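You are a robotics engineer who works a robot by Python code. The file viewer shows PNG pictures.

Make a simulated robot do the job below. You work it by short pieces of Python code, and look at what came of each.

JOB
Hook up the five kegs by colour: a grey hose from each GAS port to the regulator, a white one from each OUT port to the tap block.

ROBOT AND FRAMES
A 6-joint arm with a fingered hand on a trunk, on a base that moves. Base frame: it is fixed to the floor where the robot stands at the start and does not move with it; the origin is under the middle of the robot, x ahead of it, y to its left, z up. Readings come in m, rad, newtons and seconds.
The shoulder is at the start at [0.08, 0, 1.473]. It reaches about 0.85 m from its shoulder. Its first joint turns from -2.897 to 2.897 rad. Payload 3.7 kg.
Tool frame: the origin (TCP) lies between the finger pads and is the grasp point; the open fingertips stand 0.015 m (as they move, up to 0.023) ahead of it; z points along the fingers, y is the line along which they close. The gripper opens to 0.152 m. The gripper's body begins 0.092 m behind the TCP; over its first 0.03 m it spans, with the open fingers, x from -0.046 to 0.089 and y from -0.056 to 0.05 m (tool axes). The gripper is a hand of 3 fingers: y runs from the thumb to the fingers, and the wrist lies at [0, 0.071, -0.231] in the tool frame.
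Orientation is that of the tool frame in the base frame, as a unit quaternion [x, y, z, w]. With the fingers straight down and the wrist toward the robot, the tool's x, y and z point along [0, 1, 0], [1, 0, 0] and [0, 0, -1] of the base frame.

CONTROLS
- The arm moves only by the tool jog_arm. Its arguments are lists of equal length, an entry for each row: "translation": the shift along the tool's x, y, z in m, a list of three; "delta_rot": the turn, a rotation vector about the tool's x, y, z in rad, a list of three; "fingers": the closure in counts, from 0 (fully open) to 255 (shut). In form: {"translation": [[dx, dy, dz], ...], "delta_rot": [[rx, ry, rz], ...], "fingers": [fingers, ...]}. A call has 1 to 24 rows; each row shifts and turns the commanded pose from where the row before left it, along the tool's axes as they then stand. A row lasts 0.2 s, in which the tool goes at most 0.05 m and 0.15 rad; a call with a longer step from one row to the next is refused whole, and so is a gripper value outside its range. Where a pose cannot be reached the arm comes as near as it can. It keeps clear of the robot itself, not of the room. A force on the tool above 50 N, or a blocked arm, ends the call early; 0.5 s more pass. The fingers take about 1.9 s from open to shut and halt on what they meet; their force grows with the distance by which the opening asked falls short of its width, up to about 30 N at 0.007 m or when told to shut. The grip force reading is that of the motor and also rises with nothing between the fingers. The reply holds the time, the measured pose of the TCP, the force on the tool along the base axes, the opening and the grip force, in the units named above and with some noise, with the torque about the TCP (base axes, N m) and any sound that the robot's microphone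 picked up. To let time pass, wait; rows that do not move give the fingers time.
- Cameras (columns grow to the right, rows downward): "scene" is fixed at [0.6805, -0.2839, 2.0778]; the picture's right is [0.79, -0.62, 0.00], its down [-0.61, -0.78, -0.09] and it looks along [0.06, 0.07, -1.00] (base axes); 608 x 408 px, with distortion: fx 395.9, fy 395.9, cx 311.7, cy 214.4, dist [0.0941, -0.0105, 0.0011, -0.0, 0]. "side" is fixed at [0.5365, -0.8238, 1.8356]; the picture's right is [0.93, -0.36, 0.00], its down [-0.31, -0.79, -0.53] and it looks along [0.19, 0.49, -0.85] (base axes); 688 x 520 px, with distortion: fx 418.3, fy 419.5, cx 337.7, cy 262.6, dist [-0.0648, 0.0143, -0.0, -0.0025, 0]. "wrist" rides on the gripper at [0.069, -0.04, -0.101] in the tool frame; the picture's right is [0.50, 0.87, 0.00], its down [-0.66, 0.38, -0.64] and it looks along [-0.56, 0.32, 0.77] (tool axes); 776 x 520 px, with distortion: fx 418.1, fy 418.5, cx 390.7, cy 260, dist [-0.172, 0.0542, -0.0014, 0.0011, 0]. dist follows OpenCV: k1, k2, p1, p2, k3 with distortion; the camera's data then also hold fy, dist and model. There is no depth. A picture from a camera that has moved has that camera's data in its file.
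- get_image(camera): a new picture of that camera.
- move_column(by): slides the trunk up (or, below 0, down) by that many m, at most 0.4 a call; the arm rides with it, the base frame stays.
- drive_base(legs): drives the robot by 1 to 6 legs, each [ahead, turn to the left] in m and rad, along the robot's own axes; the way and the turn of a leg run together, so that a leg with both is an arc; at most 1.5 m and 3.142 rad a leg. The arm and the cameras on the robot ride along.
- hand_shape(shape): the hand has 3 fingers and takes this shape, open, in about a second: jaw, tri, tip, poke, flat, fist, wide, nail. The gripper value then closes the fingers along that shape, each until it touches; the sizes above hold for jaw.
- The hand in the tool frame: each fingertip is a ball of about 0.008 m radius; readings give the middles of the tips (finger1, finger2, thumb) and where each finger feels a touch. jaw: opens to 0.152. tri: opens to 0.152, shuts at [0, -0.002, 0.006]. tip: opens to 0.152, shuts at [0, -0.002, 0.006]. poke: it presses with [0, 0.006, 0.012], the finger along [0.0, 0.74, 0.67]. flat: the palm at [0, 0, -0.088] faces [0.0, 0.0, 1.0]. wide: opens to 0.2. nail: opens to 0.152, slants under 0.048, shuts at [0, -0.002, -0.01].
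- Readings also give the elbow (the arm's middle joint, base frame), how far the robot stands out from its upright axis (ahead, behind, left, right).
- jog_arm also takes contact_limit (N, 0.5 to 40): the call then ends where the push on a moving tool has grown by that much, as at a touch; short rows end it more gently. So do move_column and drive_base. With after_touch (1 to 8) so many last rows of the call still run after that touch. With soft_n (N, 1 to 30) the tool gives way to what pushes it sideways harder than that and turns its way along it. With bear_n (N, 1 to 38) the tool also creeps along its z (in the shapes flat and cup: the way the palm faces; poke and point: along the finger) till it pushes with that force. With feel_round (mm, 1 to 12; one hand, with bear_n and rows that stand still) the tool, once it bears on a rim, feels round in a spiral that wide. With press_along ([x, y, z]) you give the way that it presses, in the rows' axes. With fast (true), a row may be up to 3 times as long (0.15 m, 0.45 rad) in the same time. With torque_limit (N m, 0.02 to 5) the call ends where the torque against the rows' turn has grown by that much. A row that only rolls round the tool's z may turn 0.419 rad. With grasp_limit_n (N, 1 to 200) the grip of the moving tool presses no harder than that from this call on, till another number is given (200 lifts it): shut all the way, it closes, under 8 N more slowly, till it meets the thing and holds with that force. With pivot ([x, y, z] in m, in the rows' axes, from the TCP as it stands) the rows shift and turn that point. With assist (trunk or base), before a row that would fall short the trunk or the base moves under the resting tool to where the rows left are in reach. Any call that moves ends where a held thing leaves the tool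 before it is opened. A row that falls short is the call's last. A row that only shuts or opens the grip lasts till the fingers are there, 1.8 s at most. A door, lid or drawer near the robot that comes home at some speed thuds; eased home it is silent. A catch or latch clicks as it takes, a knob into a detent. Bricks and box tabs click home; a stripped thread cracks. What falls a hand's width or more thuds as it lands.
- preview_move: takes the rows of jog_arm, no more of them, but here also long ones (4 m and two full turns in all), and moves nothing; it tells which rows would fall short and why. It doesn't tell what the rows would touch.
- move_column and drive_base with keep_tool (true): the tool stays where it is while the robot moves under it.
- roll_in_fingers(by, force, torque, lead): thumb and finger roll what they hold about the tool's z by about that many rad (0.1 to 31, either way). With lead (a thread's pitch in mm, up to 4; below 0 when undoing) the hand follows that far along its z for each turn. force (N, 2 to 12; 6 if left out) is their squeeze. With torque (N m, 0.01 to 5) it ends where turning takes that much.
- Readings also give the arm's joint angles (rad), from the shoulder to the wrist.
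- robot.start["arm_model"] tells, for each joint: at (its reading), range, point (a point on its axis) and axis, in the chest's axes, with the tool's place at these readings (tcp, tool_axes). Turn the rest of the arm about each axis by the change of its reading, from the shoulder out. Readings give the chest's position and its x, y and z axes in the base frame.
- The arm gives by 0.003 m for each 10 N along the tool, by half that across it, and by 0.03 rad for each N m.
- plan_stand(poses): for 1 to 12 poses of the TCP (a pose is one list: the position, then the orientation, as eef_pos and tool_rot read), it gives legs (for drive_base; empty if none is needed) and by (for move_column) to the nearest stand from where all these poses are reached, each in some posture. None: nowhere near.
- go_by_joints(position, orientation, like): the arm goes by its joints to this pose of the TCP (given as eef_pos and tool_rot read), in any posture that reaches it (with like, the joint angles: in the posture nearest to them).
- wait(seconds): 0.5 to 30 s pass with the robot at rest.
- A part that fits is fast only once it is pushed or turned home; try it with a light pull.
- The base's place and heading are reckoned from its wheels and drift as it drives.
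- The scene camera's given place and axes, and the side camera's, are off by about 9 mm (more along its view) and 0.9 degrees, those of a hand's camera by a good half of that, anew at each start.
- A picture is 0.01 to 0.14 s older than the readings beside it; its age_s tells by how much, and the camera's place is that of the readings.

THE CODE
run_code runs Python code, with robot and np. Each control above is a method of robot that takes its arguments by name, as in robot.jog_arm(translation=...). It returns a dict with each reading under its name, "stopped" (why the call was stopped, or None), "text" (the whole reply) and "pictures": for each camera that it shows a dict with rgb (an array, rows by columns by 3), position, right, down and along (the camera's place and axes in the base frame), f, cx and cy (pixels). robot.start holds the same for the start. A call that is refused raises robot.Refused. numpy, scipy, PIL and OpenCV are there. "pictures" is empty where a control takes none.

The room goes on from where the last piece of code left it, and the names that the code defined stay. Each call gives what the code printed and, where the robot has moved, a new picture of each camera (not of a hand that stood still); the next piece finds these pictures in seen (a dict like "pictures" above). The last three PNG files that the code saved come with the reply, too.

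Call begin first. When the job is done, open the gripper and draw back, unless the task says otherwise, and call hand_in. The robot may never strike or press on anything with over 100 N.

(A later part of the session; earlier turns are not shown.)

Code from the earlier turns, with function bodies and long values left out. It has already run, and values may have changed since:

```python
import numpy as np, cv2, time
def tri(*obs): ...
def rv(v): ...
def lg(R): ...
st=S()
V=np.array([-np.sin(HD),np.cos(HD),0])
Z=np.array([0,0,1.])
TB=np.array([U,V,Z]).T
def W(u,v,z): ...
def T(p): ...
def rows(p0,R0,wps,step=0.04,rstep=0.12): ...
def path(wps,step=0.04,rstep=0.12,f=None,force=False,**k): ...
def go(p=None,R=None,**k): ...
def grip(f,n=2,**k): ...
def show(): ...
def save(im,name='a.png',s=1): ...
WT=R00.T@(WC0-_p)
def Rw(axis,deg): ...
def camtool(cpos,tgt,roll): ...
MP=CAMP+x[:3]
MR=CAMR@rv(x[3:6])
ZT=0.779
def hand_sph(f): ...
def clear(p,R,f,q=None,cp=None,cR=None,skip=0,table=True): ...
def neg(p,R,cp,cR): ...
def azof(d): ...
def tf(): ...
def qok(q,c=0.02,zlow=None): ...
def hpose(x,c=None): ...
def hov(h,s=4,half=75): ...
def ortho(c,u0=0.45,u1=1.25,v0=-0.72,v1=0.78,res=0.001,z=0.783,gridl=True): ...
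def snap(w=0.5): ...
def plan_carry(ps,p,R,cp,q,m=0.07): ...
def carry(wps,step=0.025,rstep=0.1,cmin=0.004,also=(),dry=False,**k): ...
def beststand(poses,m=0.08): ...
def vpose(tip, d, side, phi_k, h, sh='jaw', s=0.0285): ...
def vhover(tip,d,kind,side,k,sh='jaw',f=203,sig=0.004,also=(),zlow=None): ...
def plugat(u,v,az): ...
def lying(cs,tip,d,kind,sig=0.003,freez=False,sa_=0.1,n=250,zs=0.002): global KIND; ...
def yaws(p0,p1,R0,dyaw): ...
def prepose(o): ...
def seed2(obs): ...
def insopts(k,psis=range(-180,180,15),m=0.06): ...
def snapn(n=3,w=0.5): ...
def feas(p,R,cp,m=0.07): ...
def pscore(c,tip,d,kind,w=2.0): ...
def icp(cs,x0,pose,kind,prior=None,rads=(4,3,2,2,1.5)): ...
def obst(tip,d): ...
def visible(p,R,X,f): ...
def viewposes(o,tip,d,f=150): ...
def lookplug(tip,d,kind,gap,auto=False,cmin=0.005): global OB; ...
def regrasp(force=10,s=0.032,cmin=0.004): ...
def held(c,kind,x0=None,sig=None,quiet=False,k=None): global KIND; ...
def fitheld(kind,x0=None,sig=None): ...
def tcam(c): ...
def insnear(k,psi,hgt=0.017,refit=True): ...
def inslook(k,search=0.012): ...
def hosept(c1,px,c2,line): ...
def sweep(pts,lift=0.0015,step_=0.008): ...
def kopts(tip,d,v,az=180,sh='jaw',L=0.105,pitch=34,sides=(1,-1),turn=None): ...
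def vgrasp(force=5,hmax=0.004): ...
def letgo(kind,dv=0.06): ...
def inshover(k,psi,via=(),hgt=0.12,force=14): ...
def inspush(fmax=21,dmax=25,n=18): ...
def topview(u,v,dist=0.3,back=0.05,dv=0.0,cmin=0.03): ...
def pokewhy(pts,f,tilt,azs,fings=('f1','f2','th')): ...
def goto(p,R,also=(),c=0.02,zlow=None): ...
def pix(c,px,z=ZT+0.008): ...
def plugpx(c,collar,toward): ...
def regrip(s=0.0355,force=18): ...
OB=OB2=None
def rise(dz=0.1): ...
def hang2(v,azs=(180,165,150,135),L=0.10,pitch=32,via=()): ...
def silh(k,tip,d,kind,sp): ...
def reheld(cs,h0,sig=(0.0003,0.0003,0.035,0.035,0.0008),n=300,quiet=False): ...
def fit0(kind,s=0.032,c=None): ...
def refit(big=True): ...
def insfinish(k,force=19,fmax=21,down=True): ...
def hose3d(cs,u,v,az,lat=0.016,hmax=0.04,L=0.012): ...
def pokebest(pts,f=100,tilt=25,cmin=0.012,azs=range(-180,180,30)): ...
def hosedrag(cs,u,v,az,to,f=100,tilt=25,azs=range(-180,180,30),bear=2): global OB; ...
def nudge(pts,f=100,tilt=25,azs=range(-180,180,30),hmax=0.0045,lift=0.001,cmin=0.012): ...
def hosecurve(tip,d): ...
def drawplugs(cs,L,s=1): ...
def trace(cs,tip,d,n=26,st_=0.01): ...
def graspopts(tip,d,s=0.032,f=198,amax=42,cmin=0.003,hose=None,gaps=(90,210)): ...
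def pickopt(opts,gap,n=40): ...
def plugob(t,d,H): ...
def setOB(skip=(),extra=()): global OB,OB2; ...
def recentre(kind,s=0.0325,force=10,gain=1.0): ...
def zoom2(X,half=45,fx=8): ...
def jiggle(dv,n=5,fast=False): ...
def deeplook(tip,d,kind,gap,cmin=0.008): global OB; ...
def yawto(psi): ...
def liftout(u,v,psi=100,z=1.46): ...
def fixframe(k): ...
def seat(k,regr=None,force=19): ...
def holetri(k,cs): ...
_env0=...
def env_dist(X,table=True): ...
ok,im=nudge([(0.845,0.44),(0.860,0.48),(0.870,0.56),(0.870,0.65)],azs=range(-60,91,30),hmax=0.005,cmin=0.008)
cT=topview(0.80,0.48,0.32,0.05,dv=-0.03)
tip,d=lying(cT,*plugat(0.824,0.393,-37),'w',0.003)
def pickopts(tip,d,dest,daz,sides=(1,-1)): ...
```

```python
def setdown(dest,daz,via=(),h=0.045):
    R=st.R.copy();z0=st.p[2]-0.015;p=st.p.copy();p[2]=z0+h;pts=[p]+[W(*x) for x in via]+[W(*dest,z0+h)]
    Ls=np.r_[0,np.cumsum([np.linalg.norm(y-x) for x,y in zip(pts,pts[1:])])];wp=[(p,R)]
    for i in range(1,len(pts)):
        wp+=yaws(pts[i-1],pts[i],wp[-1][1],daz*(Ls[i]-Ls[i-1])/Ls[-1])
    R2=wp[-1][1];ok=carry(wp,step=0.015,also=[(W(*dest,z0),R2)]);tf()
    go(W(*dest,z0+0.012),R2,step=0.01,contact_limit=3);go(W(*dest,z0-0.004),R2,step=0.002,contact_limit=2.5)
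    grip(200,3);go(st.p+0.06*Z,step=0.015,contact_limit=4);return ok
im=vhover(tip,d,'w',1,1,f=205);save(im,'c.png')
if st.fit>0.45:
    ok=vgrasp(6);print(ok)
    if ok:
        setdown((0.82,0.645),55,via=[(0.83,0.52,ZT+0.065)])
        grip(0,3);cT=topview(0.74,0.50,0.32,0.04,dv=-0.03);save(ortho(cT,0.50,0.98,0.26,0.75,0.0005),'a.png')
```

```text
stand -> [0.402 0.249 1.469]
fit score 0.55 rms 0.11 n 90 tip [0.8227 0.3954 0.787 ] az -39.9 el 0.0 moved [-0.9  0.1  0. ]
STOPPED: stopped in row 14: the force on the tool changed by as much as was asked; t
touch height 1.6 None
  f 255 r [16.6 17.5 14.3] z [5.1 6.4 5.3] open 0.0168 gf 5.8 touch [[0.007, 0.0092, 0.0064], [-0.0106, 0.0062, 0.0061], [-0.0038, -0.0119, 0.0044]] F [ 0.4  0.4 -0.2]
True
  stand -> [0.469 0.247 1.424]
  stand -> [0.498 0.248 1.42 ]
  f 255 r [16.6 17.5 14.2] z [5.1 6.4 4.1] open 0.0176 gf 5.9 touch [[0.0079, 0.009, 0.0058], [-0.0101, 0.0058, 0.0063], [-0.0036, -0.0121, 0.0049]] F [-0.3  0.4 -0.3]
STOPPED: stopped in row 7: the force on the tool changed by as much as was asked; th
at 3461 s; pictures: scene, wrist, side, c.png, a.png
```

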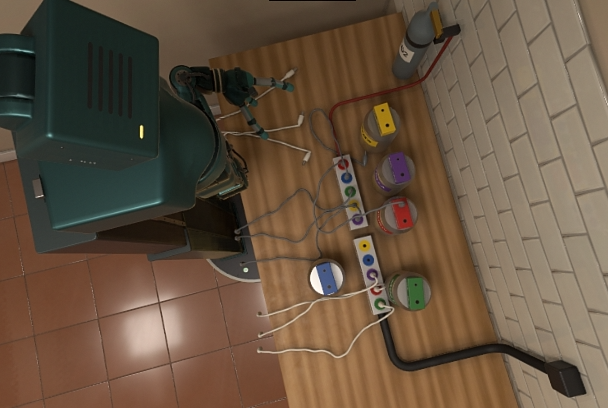

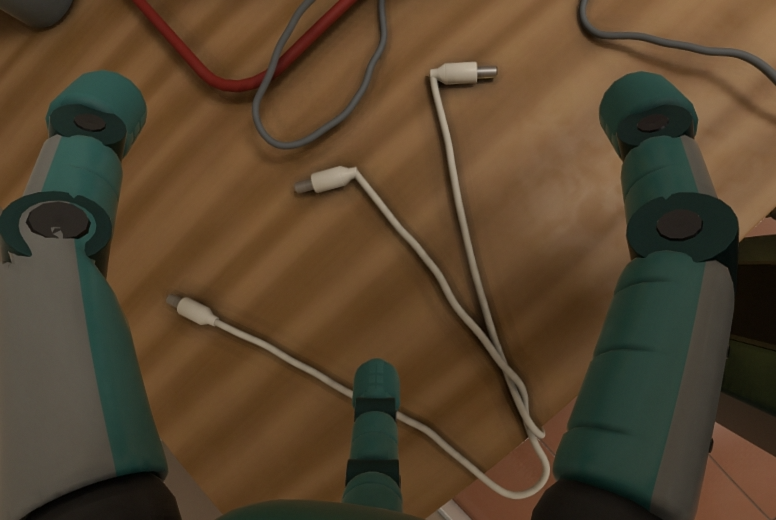

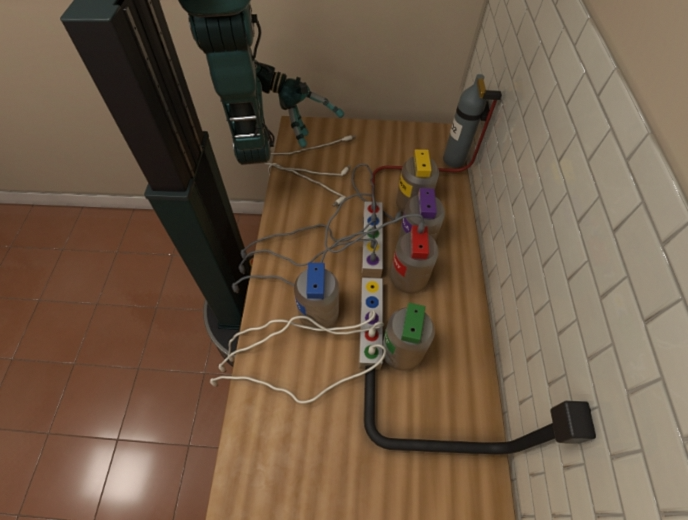

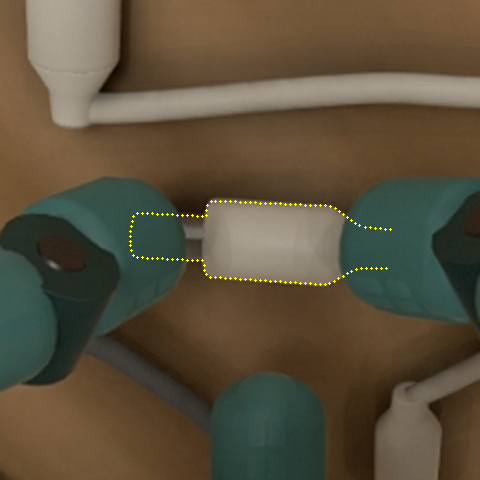

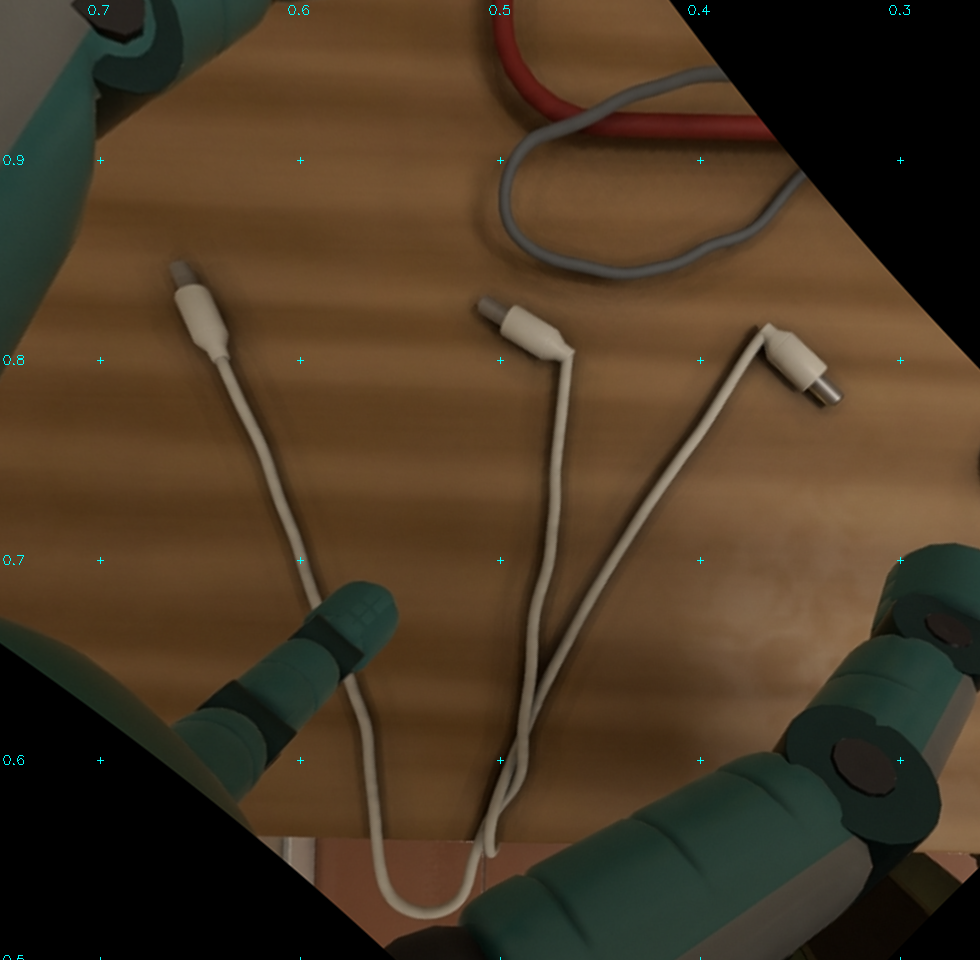

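```python
tip,d=lying(cT,*plugat(0.828,0.508,58),'w',0.003)
pickopts(tip,d,(0.705,0.30),-100)
```

```text
fit score 0.93 rms 0.21 n 72 tip [0.8263 0.5089 0.787 ] az 59.3 el 0.0 moved [-1.7  0.9 -0. ]
side 1 k 0 [0.47 0.25 1.47] q7 -0.56 clr 0.055 redpipe fails at 7/18
side 1 k 1 [0.5  0.25 1.47] q7 -2.57 clr 0.055 redpipe (2, array([0.36, 0.25, 1.47]))
side 1 k 2 [0.47 0.25 1.47] q7 0.92 clr 0.055 redpipe (2, array([0.32, 0.25, 1.47]))
side -1 k 0 [0.5  0.25 1.47] q7 1.91 clr 0.039 redpipe fails at 10/18
side -1 k 2 [0.5  0.25 1.47] q7 -1.36 clr 0.039 redpipe (2, array([0.28, 0.25, 1.47]))
at 3461 s; pictures: none, as the robot has not moved
```

```python
im=vhover(tip,d,'w',1,2,f=204);save(im,'c.png')
if st.fit>0.45:
    ok=vgrasp(6);print(ok)
    if ok:
        setdown((0.70,0.295),-100,via=[(0.80,0.44,ZT+0.075),(0.77,0.36,ZT+0.08)],h=0.055)
        grip(0,3);cT=topview(0.70,0.46,0.32,0.04,dv=0.0);save(ortho(cT,0.50,0.98,0.22,0.72,0.0005),'a.png')
```

```text
stand -> [0.472 0.248 1.473]
fit score 0.82 rms 0.27 n 142 tip [0.8274 0.5083 0.787 ] az 58.3 el 0.0 moved [ 1.1 -0.7  0. ]
STOPPED: stopped in row 14: the force on the tool changed by as much as was asked; t
touch height 1.5 None
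  f 255 r [14.7 14.7 19.8] z [4.8 5.7 7.7] open 0.0175 gf 4.5 touch [[0.0104, -0.0004, 0.0048], [-0.0107, -0.0001, 0.006], [-0.0004, -0.0139, 0.0058]] F [ 0.   0.3 -0. ]
True
  stand -> [0.402 0.249 1.422]
  stand -> [0.319 0.251 1.47 ]
  f 255 r [12.9 14.7 19.8] z [4.9 5.3 7.7] open 0.0179 gf 4.4 touch [[0.011, 0.0003, 0.0058], [-0.0112, 0.0008, 0.0062], [-0.0001, -0.0137, 0.0069]] F [ 1.1 -0.8  0.1]
STOPPED: stopped in row 7: the force on the tool changed by as much as was asked; th
at 3512 s; pictures: scene, wrist, side, c.png, a.png
```

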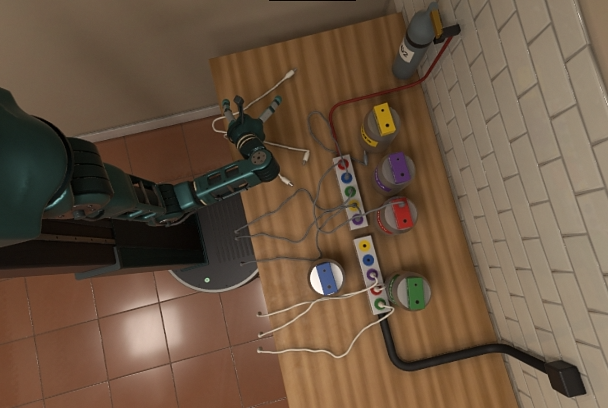

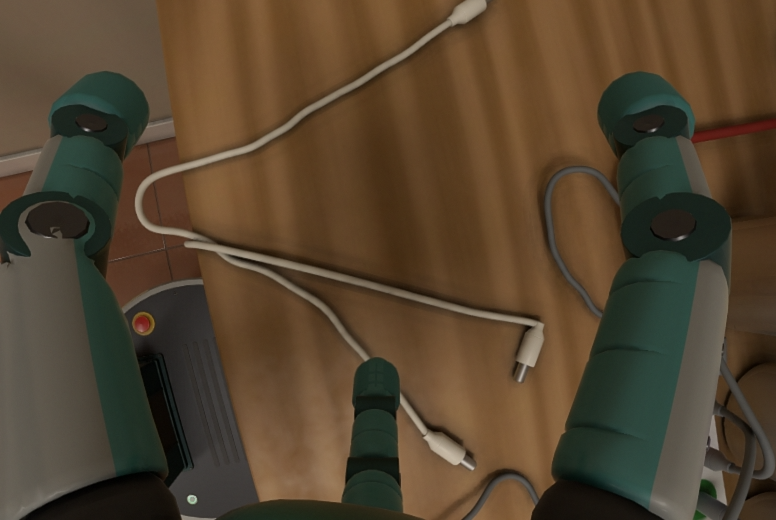

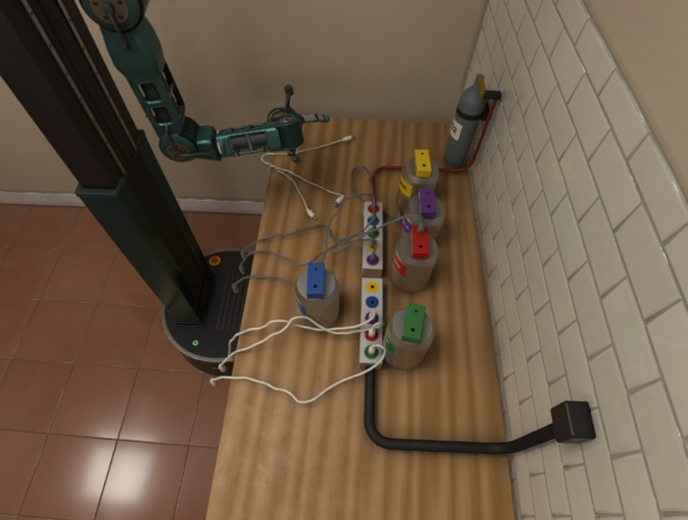

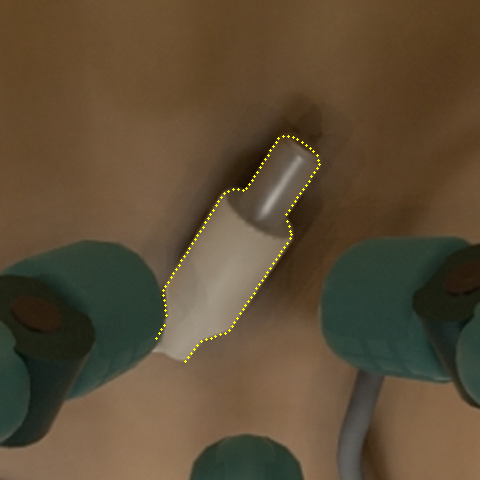

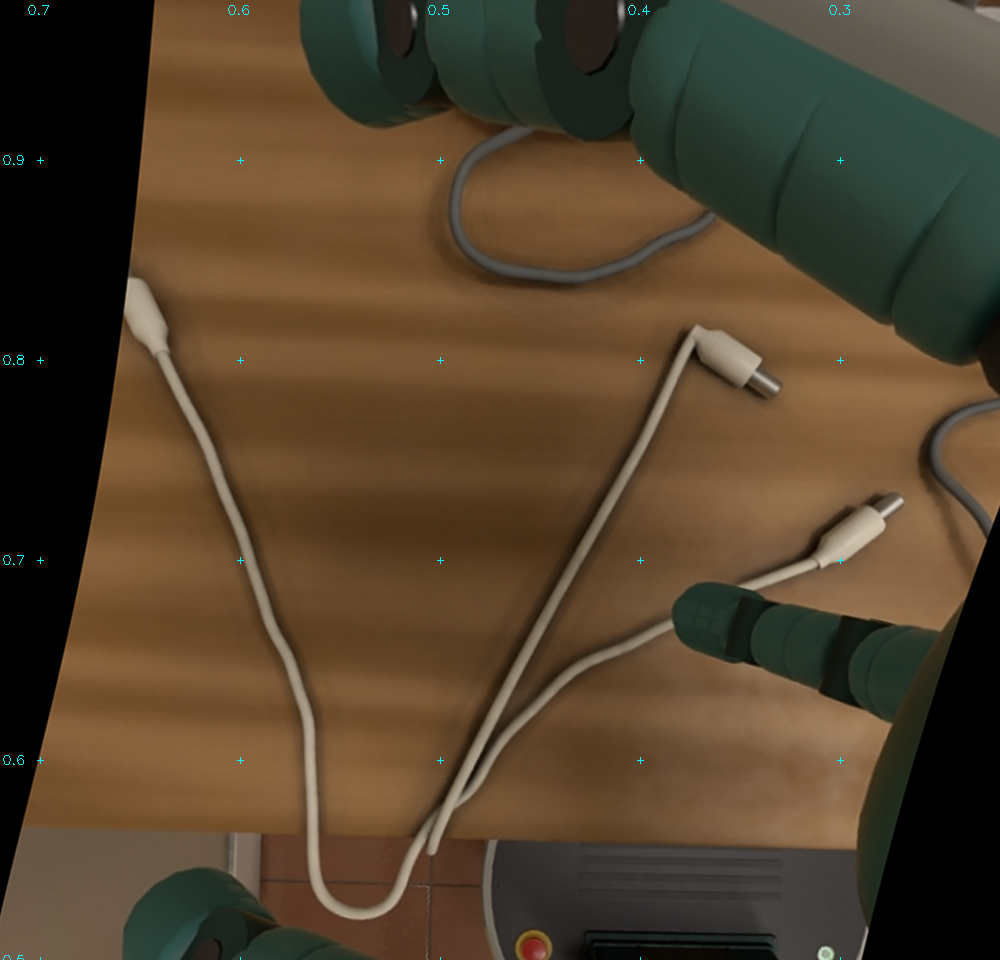

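```python
def campose(cpos,tgt,cmin=0.03,uvoff=0):
    best=None
    for roll in range(-180,180,15):
        p,R=camtool(cpos,tgt,roll)
        R=R@rv(MR[:,0]*np.radians(-uvoff));p=cpos-R@MP
        if clear(p,R,st.f)[0]<cmin+0.005: continue
        H=hand_sph(st.f)
        if (np.linalg.norm((p+H[:,:3]@R.T)[:,None]-OB[None],axis=2)-H[:,3:4]).min()<0.02: continue
        q=feas(p,R,st.cp,0.1)
        if q is not None and qok(q,cmin): sc=np.abs(q-st.q).sum()
        else:
            b=beststand([(p,R)],0.1)
            if b is None: continue
            sc=10-10*b[0]+0.3*np.abs(neg(p,R,b[1],st.cR)-st.q).sum()
        if best is None or sc<best[0]: best=(sc,p,R)
    if best is None: raise Exception('no view')
    return best[1],best[2]
def peek(tgt,cpos,dv=0.1,uvoff=8):
    p,R=campose(cpos,tgt,uvoff=uvoff);goto(p,R,also=[(p+dv*V,R)],c=0.025);a=snap(1.0);go(p+dv*V,R,step=0.03);b=snap(0.7);return a,b
TAILS=[-0.14,-0.19,-0.235,0.13,0.06,0.17,0.5,0.55];setOB()
ca,cb=peek(W(0.57,0.48,0.50),W(0.40,0.42,0.93))
save(np.hstack([ca['rgb'],cb['rgb']]),'b.png');show()
```

```text
stand -> [0.163 0.255 1.472]
uvz [0.4453 0.5223 0.8021] z-axis [ 0.308   0.6374 -0.7063] y-axis [ 0.9048 -0.4258  0.0102] q [-0.471 -0.084  1.126  1.065 -1.274  0.117] F [-0.9, -0.1, -0.1] open 0.1522 gf 0.0 chest [0.165  0.2539 1.4717]
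at 3521 s; pictures: scene, wrist, side, b.png
```

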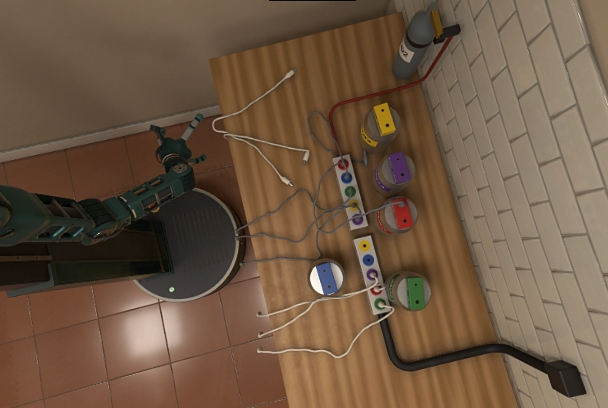

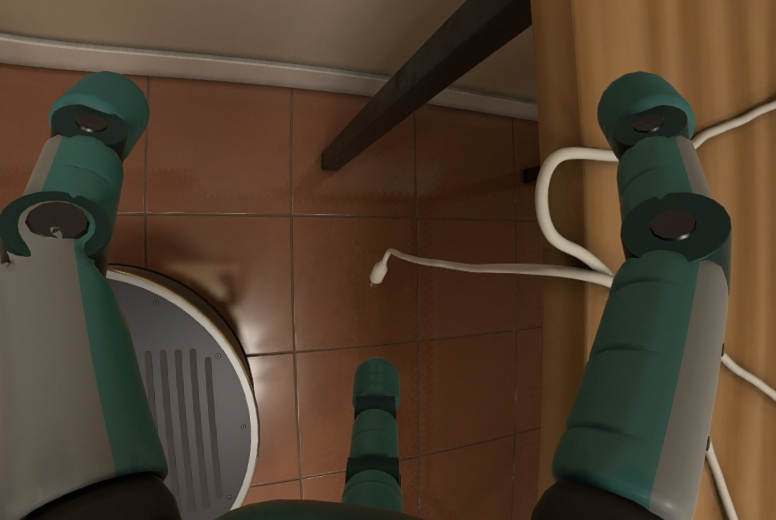

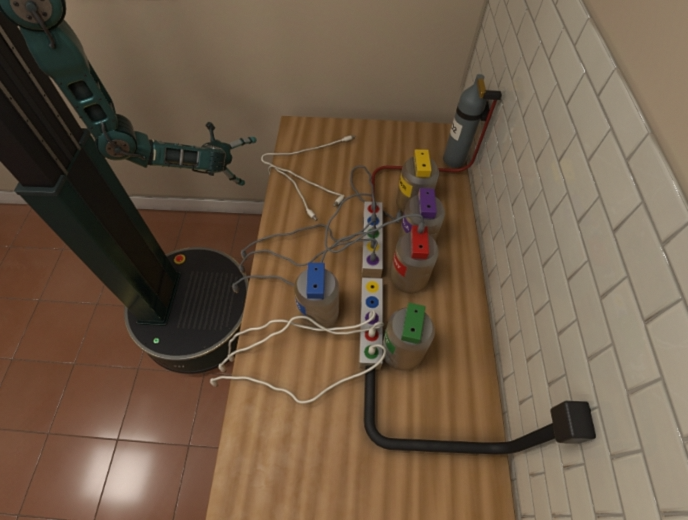

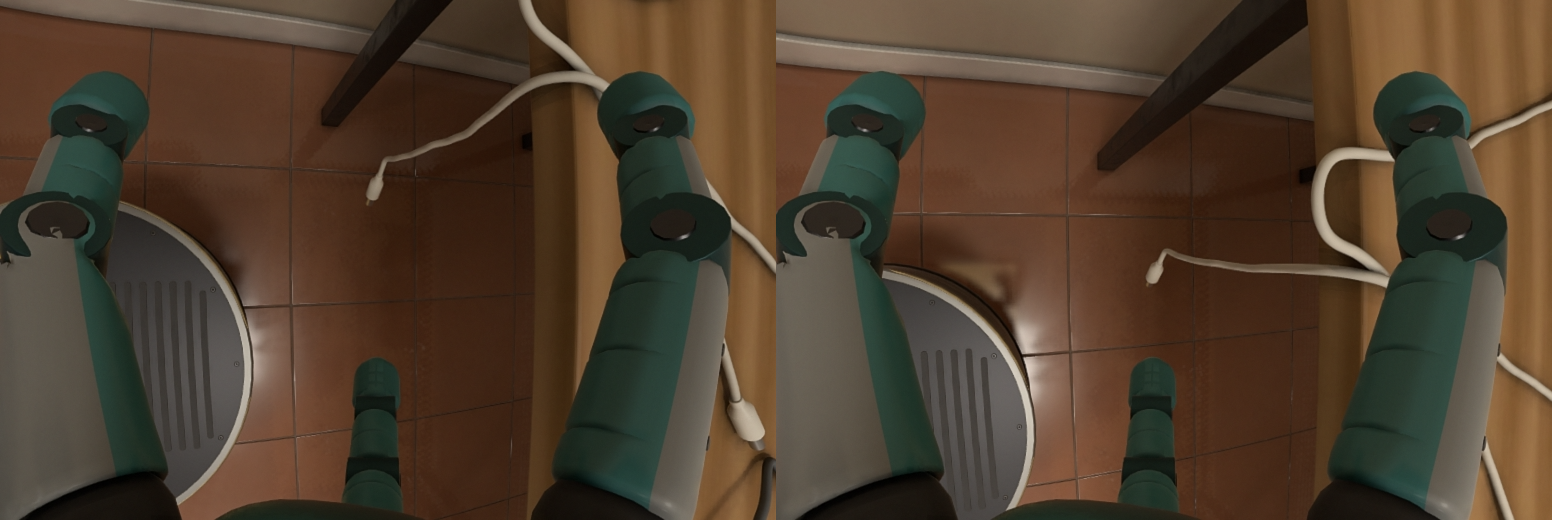

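```python
t0,d0=seed2([(ca,(368,205),(381,174)),(cb,(372,286),(385,260))])
tH,dH=lying([ca,cb],t0,d0,'w',sig=.002,freez=True,sa_=.15,zs=.004,n=500);HOSE=trace([ca,cb],tH,dH,n=42);print(T(HOSE[::3]).round(3))
save(drawplugs([ca,cb],[(tH,dH,'w',HOSE)]),'b.png')
TAILS=[-0.14,-0.19,-0.235,0.13,0.06,0.17];setOB()
OB=OB2=np.vstack([OB2,[W(0.53,0.53,0.78),W(0.53,0.55,0.78),W(0.55,0.56,0.78)]])
for gap in (90,210): pickopt(graspopts(tH,dH,cmin=0.008),gap)
```

```text
seed [0.5691 0.477  0.4373] len 0.050 err 0.0008 0.0008
fit score 0.94 rms 0.10 n 70 tip [0.5713 0.48   0.4341] az -83.6 el -61.3 moved [ 2.2  3.  -3.2]
[[0.569 0.505 0.48 ]
 [0.564 0.515 0.507]
 [0.551 0.503 0.531]
 [0.539 0.49  0.555]
 [0.531 0.476 0.58 ]
 [0.519 0.464 0.605]
 [0.514 0.451 0.631]
 [0.507 0.437 0.657]
 [0.501 0.42  0.68 ]
 [0.493 0.399 0.7  ]
 [0.488 0.374 0.716]
 [0.481 0.347 0.728]
 [0.475 0.321 0.741]
 [0.469 0.295 0.755]
 [0.469 0.27  0.771]]
gap 90 a 12 ro 0 gapaz -108 clr 19.2 other 50.0 stand [0.2  0.25 1.12] q [-0.99  0.28  0.98 -0.27 -0.91  2.75]
gap 210 none
at 3521 s; pictures: b.png
```

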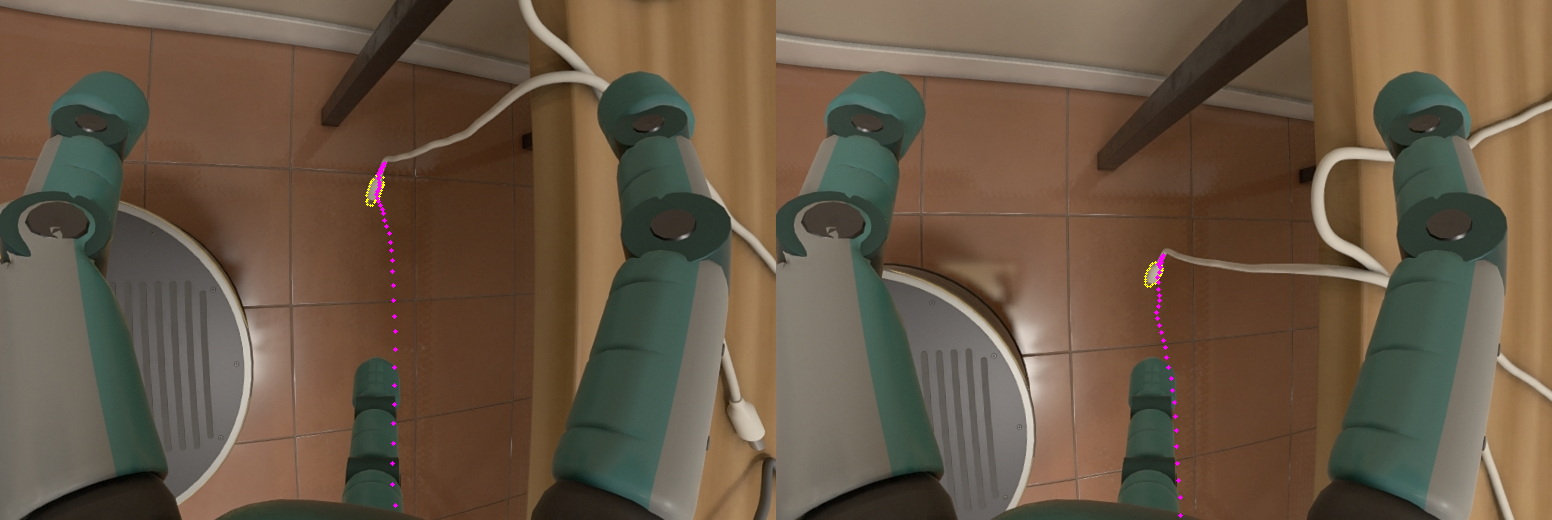

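```python
line=[(385,260),(390,251),(400,257),(440,265),(480,269),(530,270),(570,273),(610,280)]
P=[tH-0.052*dH]+[hosept(ca,px,cb,line) for px in [(386,161),(410,154),(440,144),(470,132),(500,106),(530,84),(560,77),(595,82)]]
def resample(P,ds=0.01):
    P=np.array(P);L=np.r_[0,np.cumsum(np.linalg.norm(np.diff(P,axis=0),axis=1))];t=np.arange(0,L[-1],ds);return np.array([np.interp(t,L,P[:,i]) for i in range(3)]).T
HOSE=resample(P);save(drawplugs([ca,cb],[(tH,dH,'w',HOSE)]),'b.png')
for gap in (90,210): pickopt(graspopts(tH,dH,cmin=0.008),gap)
```

```text
(386, 161) -> [0.5662 0.5172 0.5085] err 0.0
(410, 154) -> [0.5658 0.5103 0.5728] err 0.0
(440, 144) -> [0.5666 0.5058 0.6308] err 0.0
(470, 132) -> [0.5676 0.5041 0.6748] err 0.1
(500, 106) -> [0.5562 0.5053 0.7271] err 0.2
(530, 84) -> [0.5508 0.5058 0.7614] err 0.1
(560, 77) -> [0.5568 0.5046 0.7774] err 0.1
(595, 82) -> [0.5707 0.5009 0.7873] err 0.2
gap 90 a 19 ro -15 gapaz -78 clr 12.4 other 50.0 stand [0.28 0.25 1.12] q [-1.19  0.23  1.04 -0.14 -1.15  2.43]
gap 210 none
at 3521 s; pictures: b.png
```

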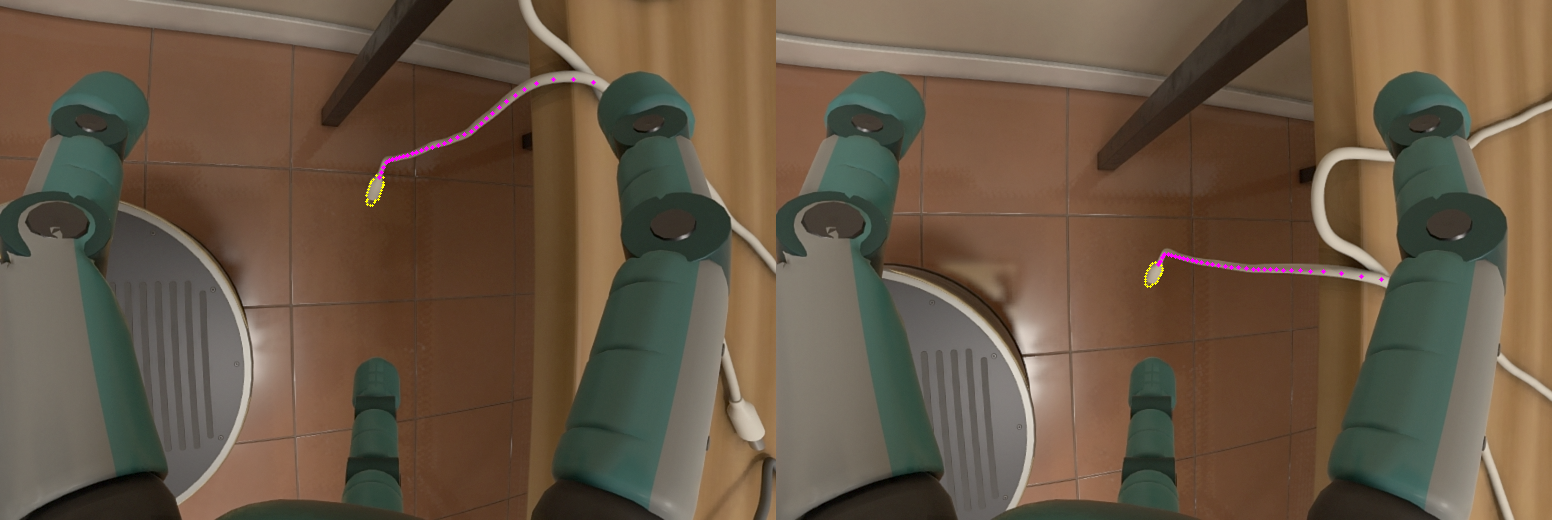

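```python
X,e=tri((ca,(329,124)),(cb,(329,168)));print('leg foot',T(X),e);LEG=T(X)
_env1=env_dist if '_env1' not in globals() else _env1
def env_dist(X,table=True):
    d,nm=_env1(X,table);Y=X@TB;e=np.hypot(np.hypot(Y[:,0]-LEG[0]-0.01,Y[:,1]-LEG[1]-0.01),np.maximum(Y[:,2]-0.72,0))-0.04
    return np.vstack([d,e]),nm+['leg']
for gap in (90,210):
    o=pickopt(graspopts(tH,dH,cmin=0.008),gap,n=120)
    if o: print(T(o['R'][:,2]),'wrist',T(o['p']+o['R']@WT),'cam',T(o['p']+o['R']@MP),clear(o['p'],o['R'],198))
```

```text
leg foot [ 0.6276  0.7154 -0.0017] 0.0007482535314332424
gap 90 a 19 ro -15 gapaz -78 clr 12.4 other 50.0 stand [0.28 0.25 1.12] q [-1.19  0.23  1.04 -0.14 -1.15  2.43]
[ 0.3471 -0.5577 -0.754 ] wrist [0.4991 0.5734 0.6849] cam [0.594  0.6108 0.5351] (np.float64(0.01240070587178245), 'table', 25)
gap 210 none
at 3521 s; pictures: none, as the robot has not moved
```

```python
im=deeplook(tH,dH,'w',90);save(im,'b.png');show()
```

```text
gap 90 a 19 ro -15 gapaz -78 clr 12.4 other 50.0 stand [0.28 0.25 1.12] q [-1.19  0.23  1.04 -0.14 -1.15  2.43]
back 0.0 [0.32 0.25 1.12] clr 0.002 hoses -0.006
back 0.03 [0.28 0.25 1.12] clr 0.032 hoses 0.016
fit score 0.42 rms 0.36 n 151 tip [0.5694 0.4789 0.4351] az -88.5 el -57.7 moved [-1.9 -1.1  1. ]
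uvz [0.4949 0.5106 0.4832] z-axis [ 0.3457 -0.5591 -0.7536] y-axis [ 0.1597 -0.7563  0.6344] q [-1.395  0.18   1.182 -0.155 -1.276  2.63 ] F [-0.3, 0.1, 0.0] open 0.0632 gf 0.1 chest [0.278  0.2508 1.1199]
at 3551 s; pictures: scene, wrist, side, b.png
```

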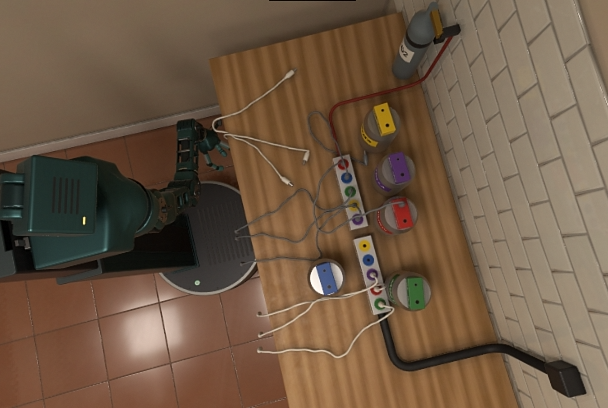

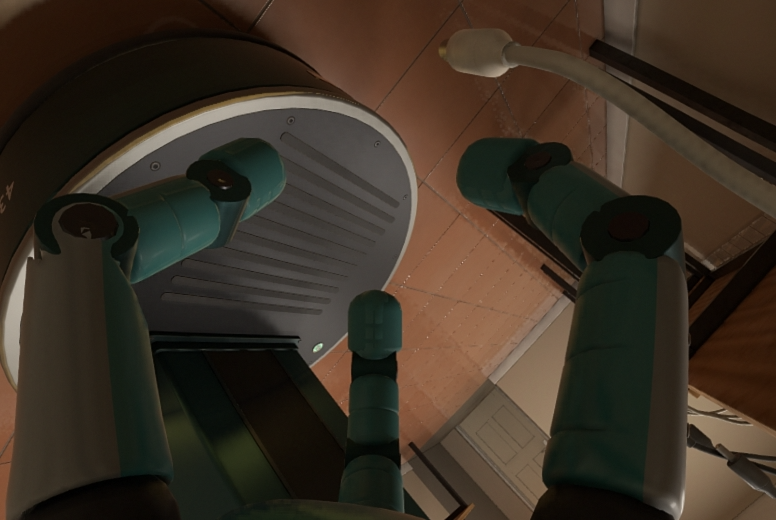

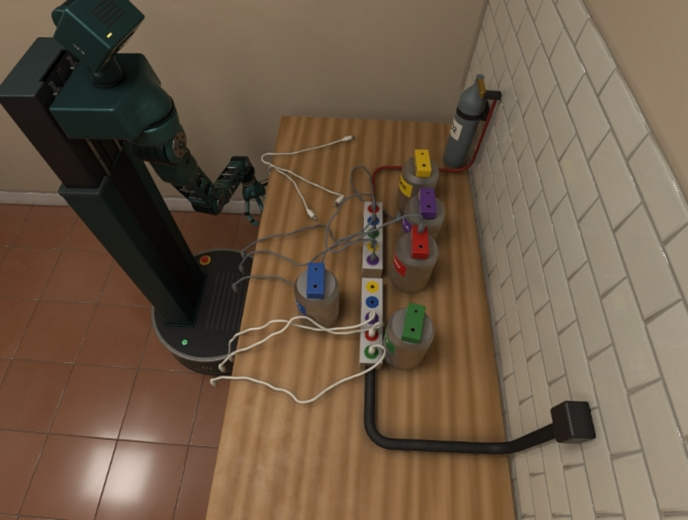

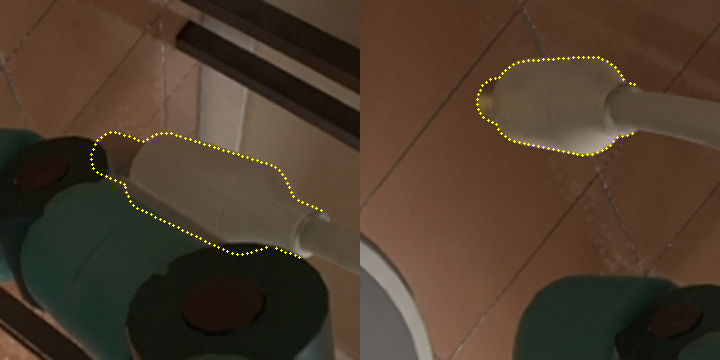

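```python
def safeapproach(cmin=0.008,s=0.032):
    k=st.re;t,d=k['tip'],k['d'];o0=k['o']
    L=[o for o in graspopts(t,d,s=s,cmin=cmin) if o['gap']==k['gap'] and np.linalg.norm(lg(o['R'].T@o0['R']))<0.4 and feas(o['p'],o['R'],st.cp,0.05) is not None and feas(*prepose(o)[:2],st.cp,0.05) is not None]
    o=L[0];p0,R,g=prepose(o);ob=obst(t,d);H=hand_sph(190);sd=np.cross(R[:,2],g)
    def cl(wp): 
        ps=rows(st.p,st.R,wp,0.006,0.05)[2]
        return min(min((np.linalg.norm((p+H[:,:3]@Q.T)[:,None]-ob[None],axis=2)-H[:,3:4]).min(),clear(p,Q,190)[0]+0.002) for p,Q in ps)
    c0=cl([(p0-0.01*g,R)]);print('direct clearance %.1f'%(1000*c0))
    if c0>0.008: return
    best=max(((min(0.015,cl([(p0-a*g+((st.p-p0)@sd)*b*sd-e*R[:,2],R),(p0-a*g-e*R[:,2],R),(p0-0.01*g,R)]))-0.02*(a+e),a,b,e) for a in (0.01,0.025,0.04) for b in (0.6,1) for e in (0,0.015)))
    print('detour',best);_,a,b,e=best;grip(190);path([(p0-a*g+((st.p-p0)@sd)*b*sd-e*R[:,2],R),(p0-a*g-e*R[:,2],R)],step=0.015,contact_limit=3)
safeapproach()
ok=regrasp(10,s=.032,cmin=.008);print(ok)
if ok: h=fit0('w');save(hov(h),'b.png');show()
```

```text
direct clearance 9.0
a 21 ro -15 clr 21.9
  f 255 r [14.3 14.5 13.1] z [5.8 5.8 5.7] open 0.012 gf 4.7 touch [[0.0066, 0.0055, 0.0042], [-0.0084, 0.0032, 0.007], [-0.0006, -0.0077, 0.0059]] F [-0.   0.2 -0.1]
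cage centre [-0.1  1.4] R 8.3 gaps [124. 133. 103.] gf 9.9
True
reheld: sc 52.1 rms 0.54 n 81 pin 9 centre -0.2 0.4 tilt -5.6 -8.9 s 31.7 moved [-0.1  0.   0.1]
uvz [0.5679 0.4992 0.4664] z-axis [ 0.3686 -0.5426 -0.7548] y-axis [ 0.0771 -0.7913  0.6065] q [-1.208  0.206  1.068 -0.204 -1.105  2.534] F [-0.3, 0.1, 0.6] open 0.012 gf 9.9 chest [0.2783 0.2512 1.1206]
at 3568 s; pictures: scene, wrist, side, b.png
```

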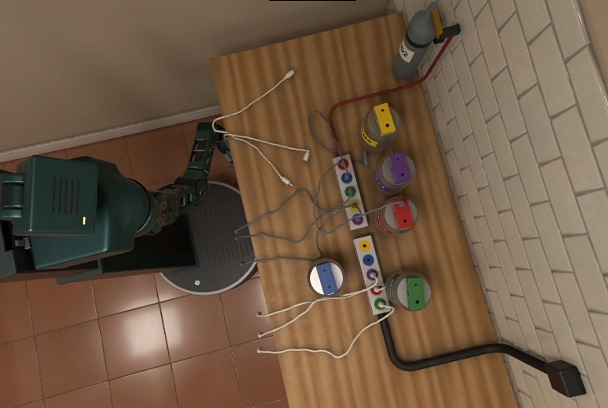

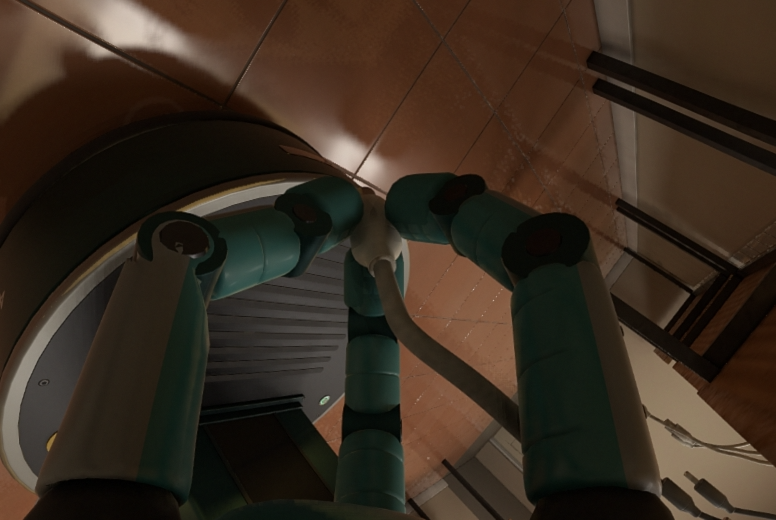

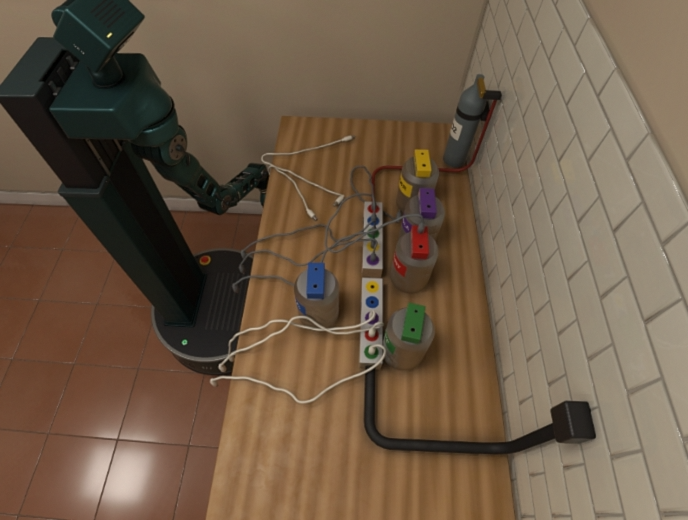

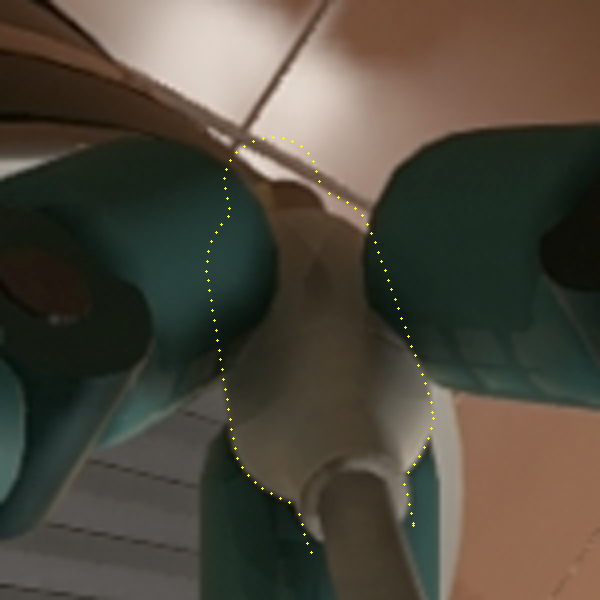

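```python
def multifit(kind,tilts,s=0.033,c=None):
    c=c or snapn();tips=c['tips'];A=2*(tips[1:,:2]-tips[0,:2]);b=(tips[1:,:2]**2).sum(1)-(tips[0,:2]**2).sum();m=np.linalg.solve(A,b);L=[]
    for tx,ty in tilts:
        x0=np.array([m[0],m[1],np.radians(tx),np.radians(ty),s]);t,dd=hpose(x0)
        h=reheld([c],dict(x=x0,tip=t,d=dd,kind=kind),sig=(0.0005,0.0005,0.06,0.06,0.0017),n=400,quiet=True);L.append(reheld([c],h))
    return L
L=multifit('w',[(-12,-6),(-20,-6),(-15,0)]);save(np.hstack([hov(h,s=3) for h in L]),'b.png')
```

```text
reheld: sc 52.0 rms 0.56 n 81 pin 9 centre -0.2 0.4 tilt -5.8 -8.4 s 31.7 moved [-0.1  0.3  0. ]
reheld: sc 49.4 rms 0.44 n 94 pin 14 centre -0.1 0.3 tilt -12.1 -3.7 s 30.7 moved [-0.1  0.3 -0.3]
reheld: sc 52.0 rms 0.54 n 82 pin 7 centre -0.1 0.4 tilt -5.9 -7.5 s 31.7 moved [ 0.8 -0.9  0.4]
at 3568 s; pictures: scene, wrist, side, b.png
```

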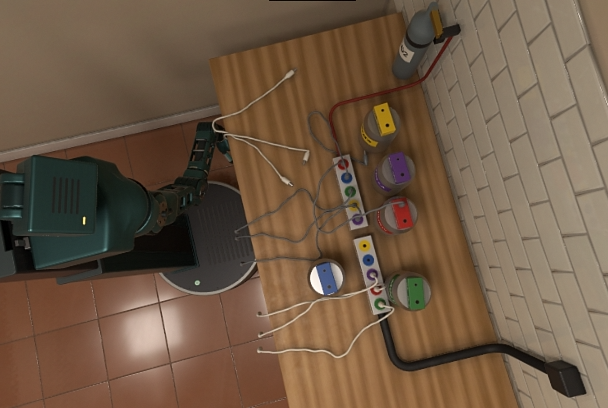

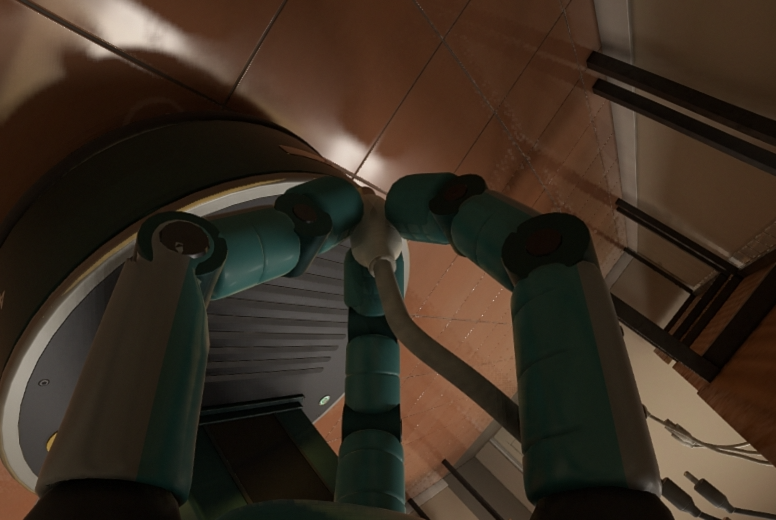

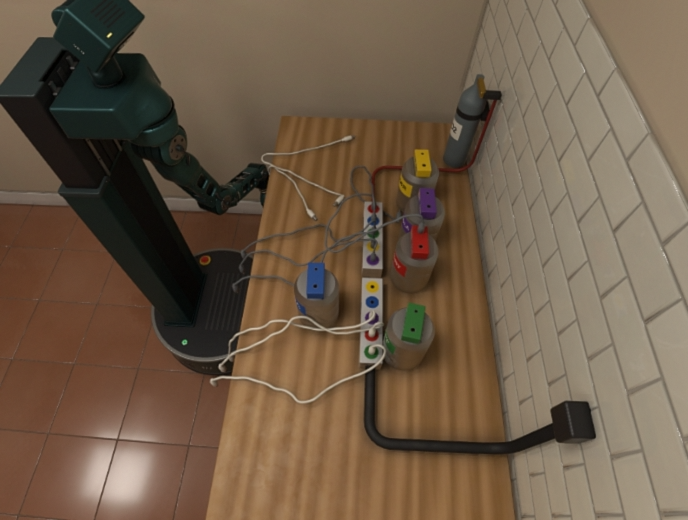

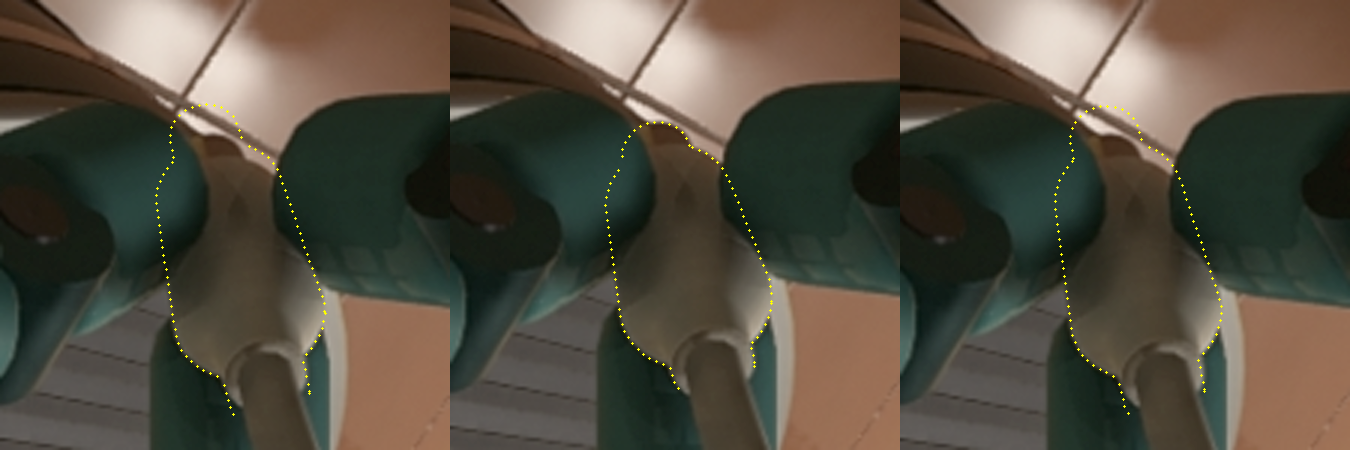

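```python
def useh(h): st.h=h;st.dT=h['d'];st.tT=h['tip']
useh(L[1]);HOSE=None;R=st.R.copy()
ok=carry([(W(0.47,0.50,0.49),R),(W(0.39,0.50,0.60),R),(W(0.38,0.49,0.80),R)],step=0.02);print(ok);tf();show()
insopts('Tblue');print(azof(st.R[:,1]))
```

```text
stand -> [0.239 0.252 1.17 ]
  stand -> [0.162 0.254 1.371]
True
  f 255 r [13.9 14.  13.1] z [4.8 6.1 5.7] open 0.0108 gf 10.0 touch [[0.007, 0.004, 0.0053], [-0.0076, 0.0036, 0.006], [-0.0018, -0.0067, 0.0057]] F [-0.3  0.1  0.3]
uvz [0.3799 0.4882 0.7999] z-axis [ 0.3688 -0.542  -0.7551] y-axis [ 0.0778 -0.7915  0.6062] q [-1.408  0.037  1.613 -0.213 -1.511  2.655] F [-0.2, 0.2, 0.3] open 0.0108 gf 10.0 chest [0.1616 0.254  1.3705]
psi -180 clr 5.6 headG [0.4  0.25 1.47] score 0.22 q [ 0.54  0.46  0.85  0.29 -0.68  2.33]
psi -165 clr 7.9 headG [0.4  0.25 1.47] score 0.22 q [ 0.58  0.46  0.85  0.51 -0.8   1.93]
psi -150 clr 23.0 headG [0.4  0.25 1.47] score 0.22 q [ 0.63  0.49  0.8   0.64 -0.95  1.59]
psi -135 clr 29.3 kegB [0.4  0.25 1.47] score 0.22 q [ 0.66  0.55  0.69  0.71 -1.09  1.29]
psi -120 clr 21.4 kegB [0.44 0.25 1.47] score 0.21 q [ 0.75  0.47  0.83  0.68 -1.35  1.07]
psi -105 clr 17.7 kegB [0.44 0.25 1.47] score 0.21 q [ 0.76  0.57  0.65  0.64 -1.45  0.8 ]
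psi -90 clr 16.4 headR [0.47 0.25 1.47] score 0.02 q [ 0.81  0.56  0.67  0.54 -1.62  0.57]
psi 45 clr 19.0 kegB [0.47 0.25 1.42] score -0.01 q [ 0.55  0.79  0.42 -0.58 -1.56 -1.33]
psi 60 clr 18.6 kegB [0.47 0.25 1.42] score 0.11 q [ 0.52  0.68  0.66 -0.64 -1.53 -1.58]
psi 75 clr 25.1 kegB [0.5  0.25 1.47] score 0.19 q [ 0.53  0.56  0.67 -0.7  -1.29 -1.72]
psi 90 clr 22.8 kegG [0.5  0.25 1.47] score 0.19 q [ 0.51  0.46  0.85 -0.69 -1.2  -1.97]
psi 105 clr 19.1 kegG [0.47 0.25 1.47] score 0.20 q [ 0.48  0.49  0.79 -0.68 -1.04 -2.13]
psi 120 clr 18.6 kegG [0.44 0.25 1.47] score 0.21 q [ 0.45  0.53  0.71 -0.64 -0.87 -2.33]
psi 135 clr 22.9 kegG [0.36 0.25 1.42] score 0.13 q [ 0.4   0.74  0.53 -0.54 -0.78 -2.57]
psi 150 clr 24.6 kegG [0.5  0.25 1.27] score -0.19 q [ 0.58  0.28  1.94 -0.11 -1.56  2.94]
psi 165 clr 17.1 kegG [0.47 0.25 1.47] score 0.20 q [ 0.58  0.25  1.19  0.07 -0.77  2.68]
-84.38502998049663
at 3583 s; pictures: scene, wrist, side
```

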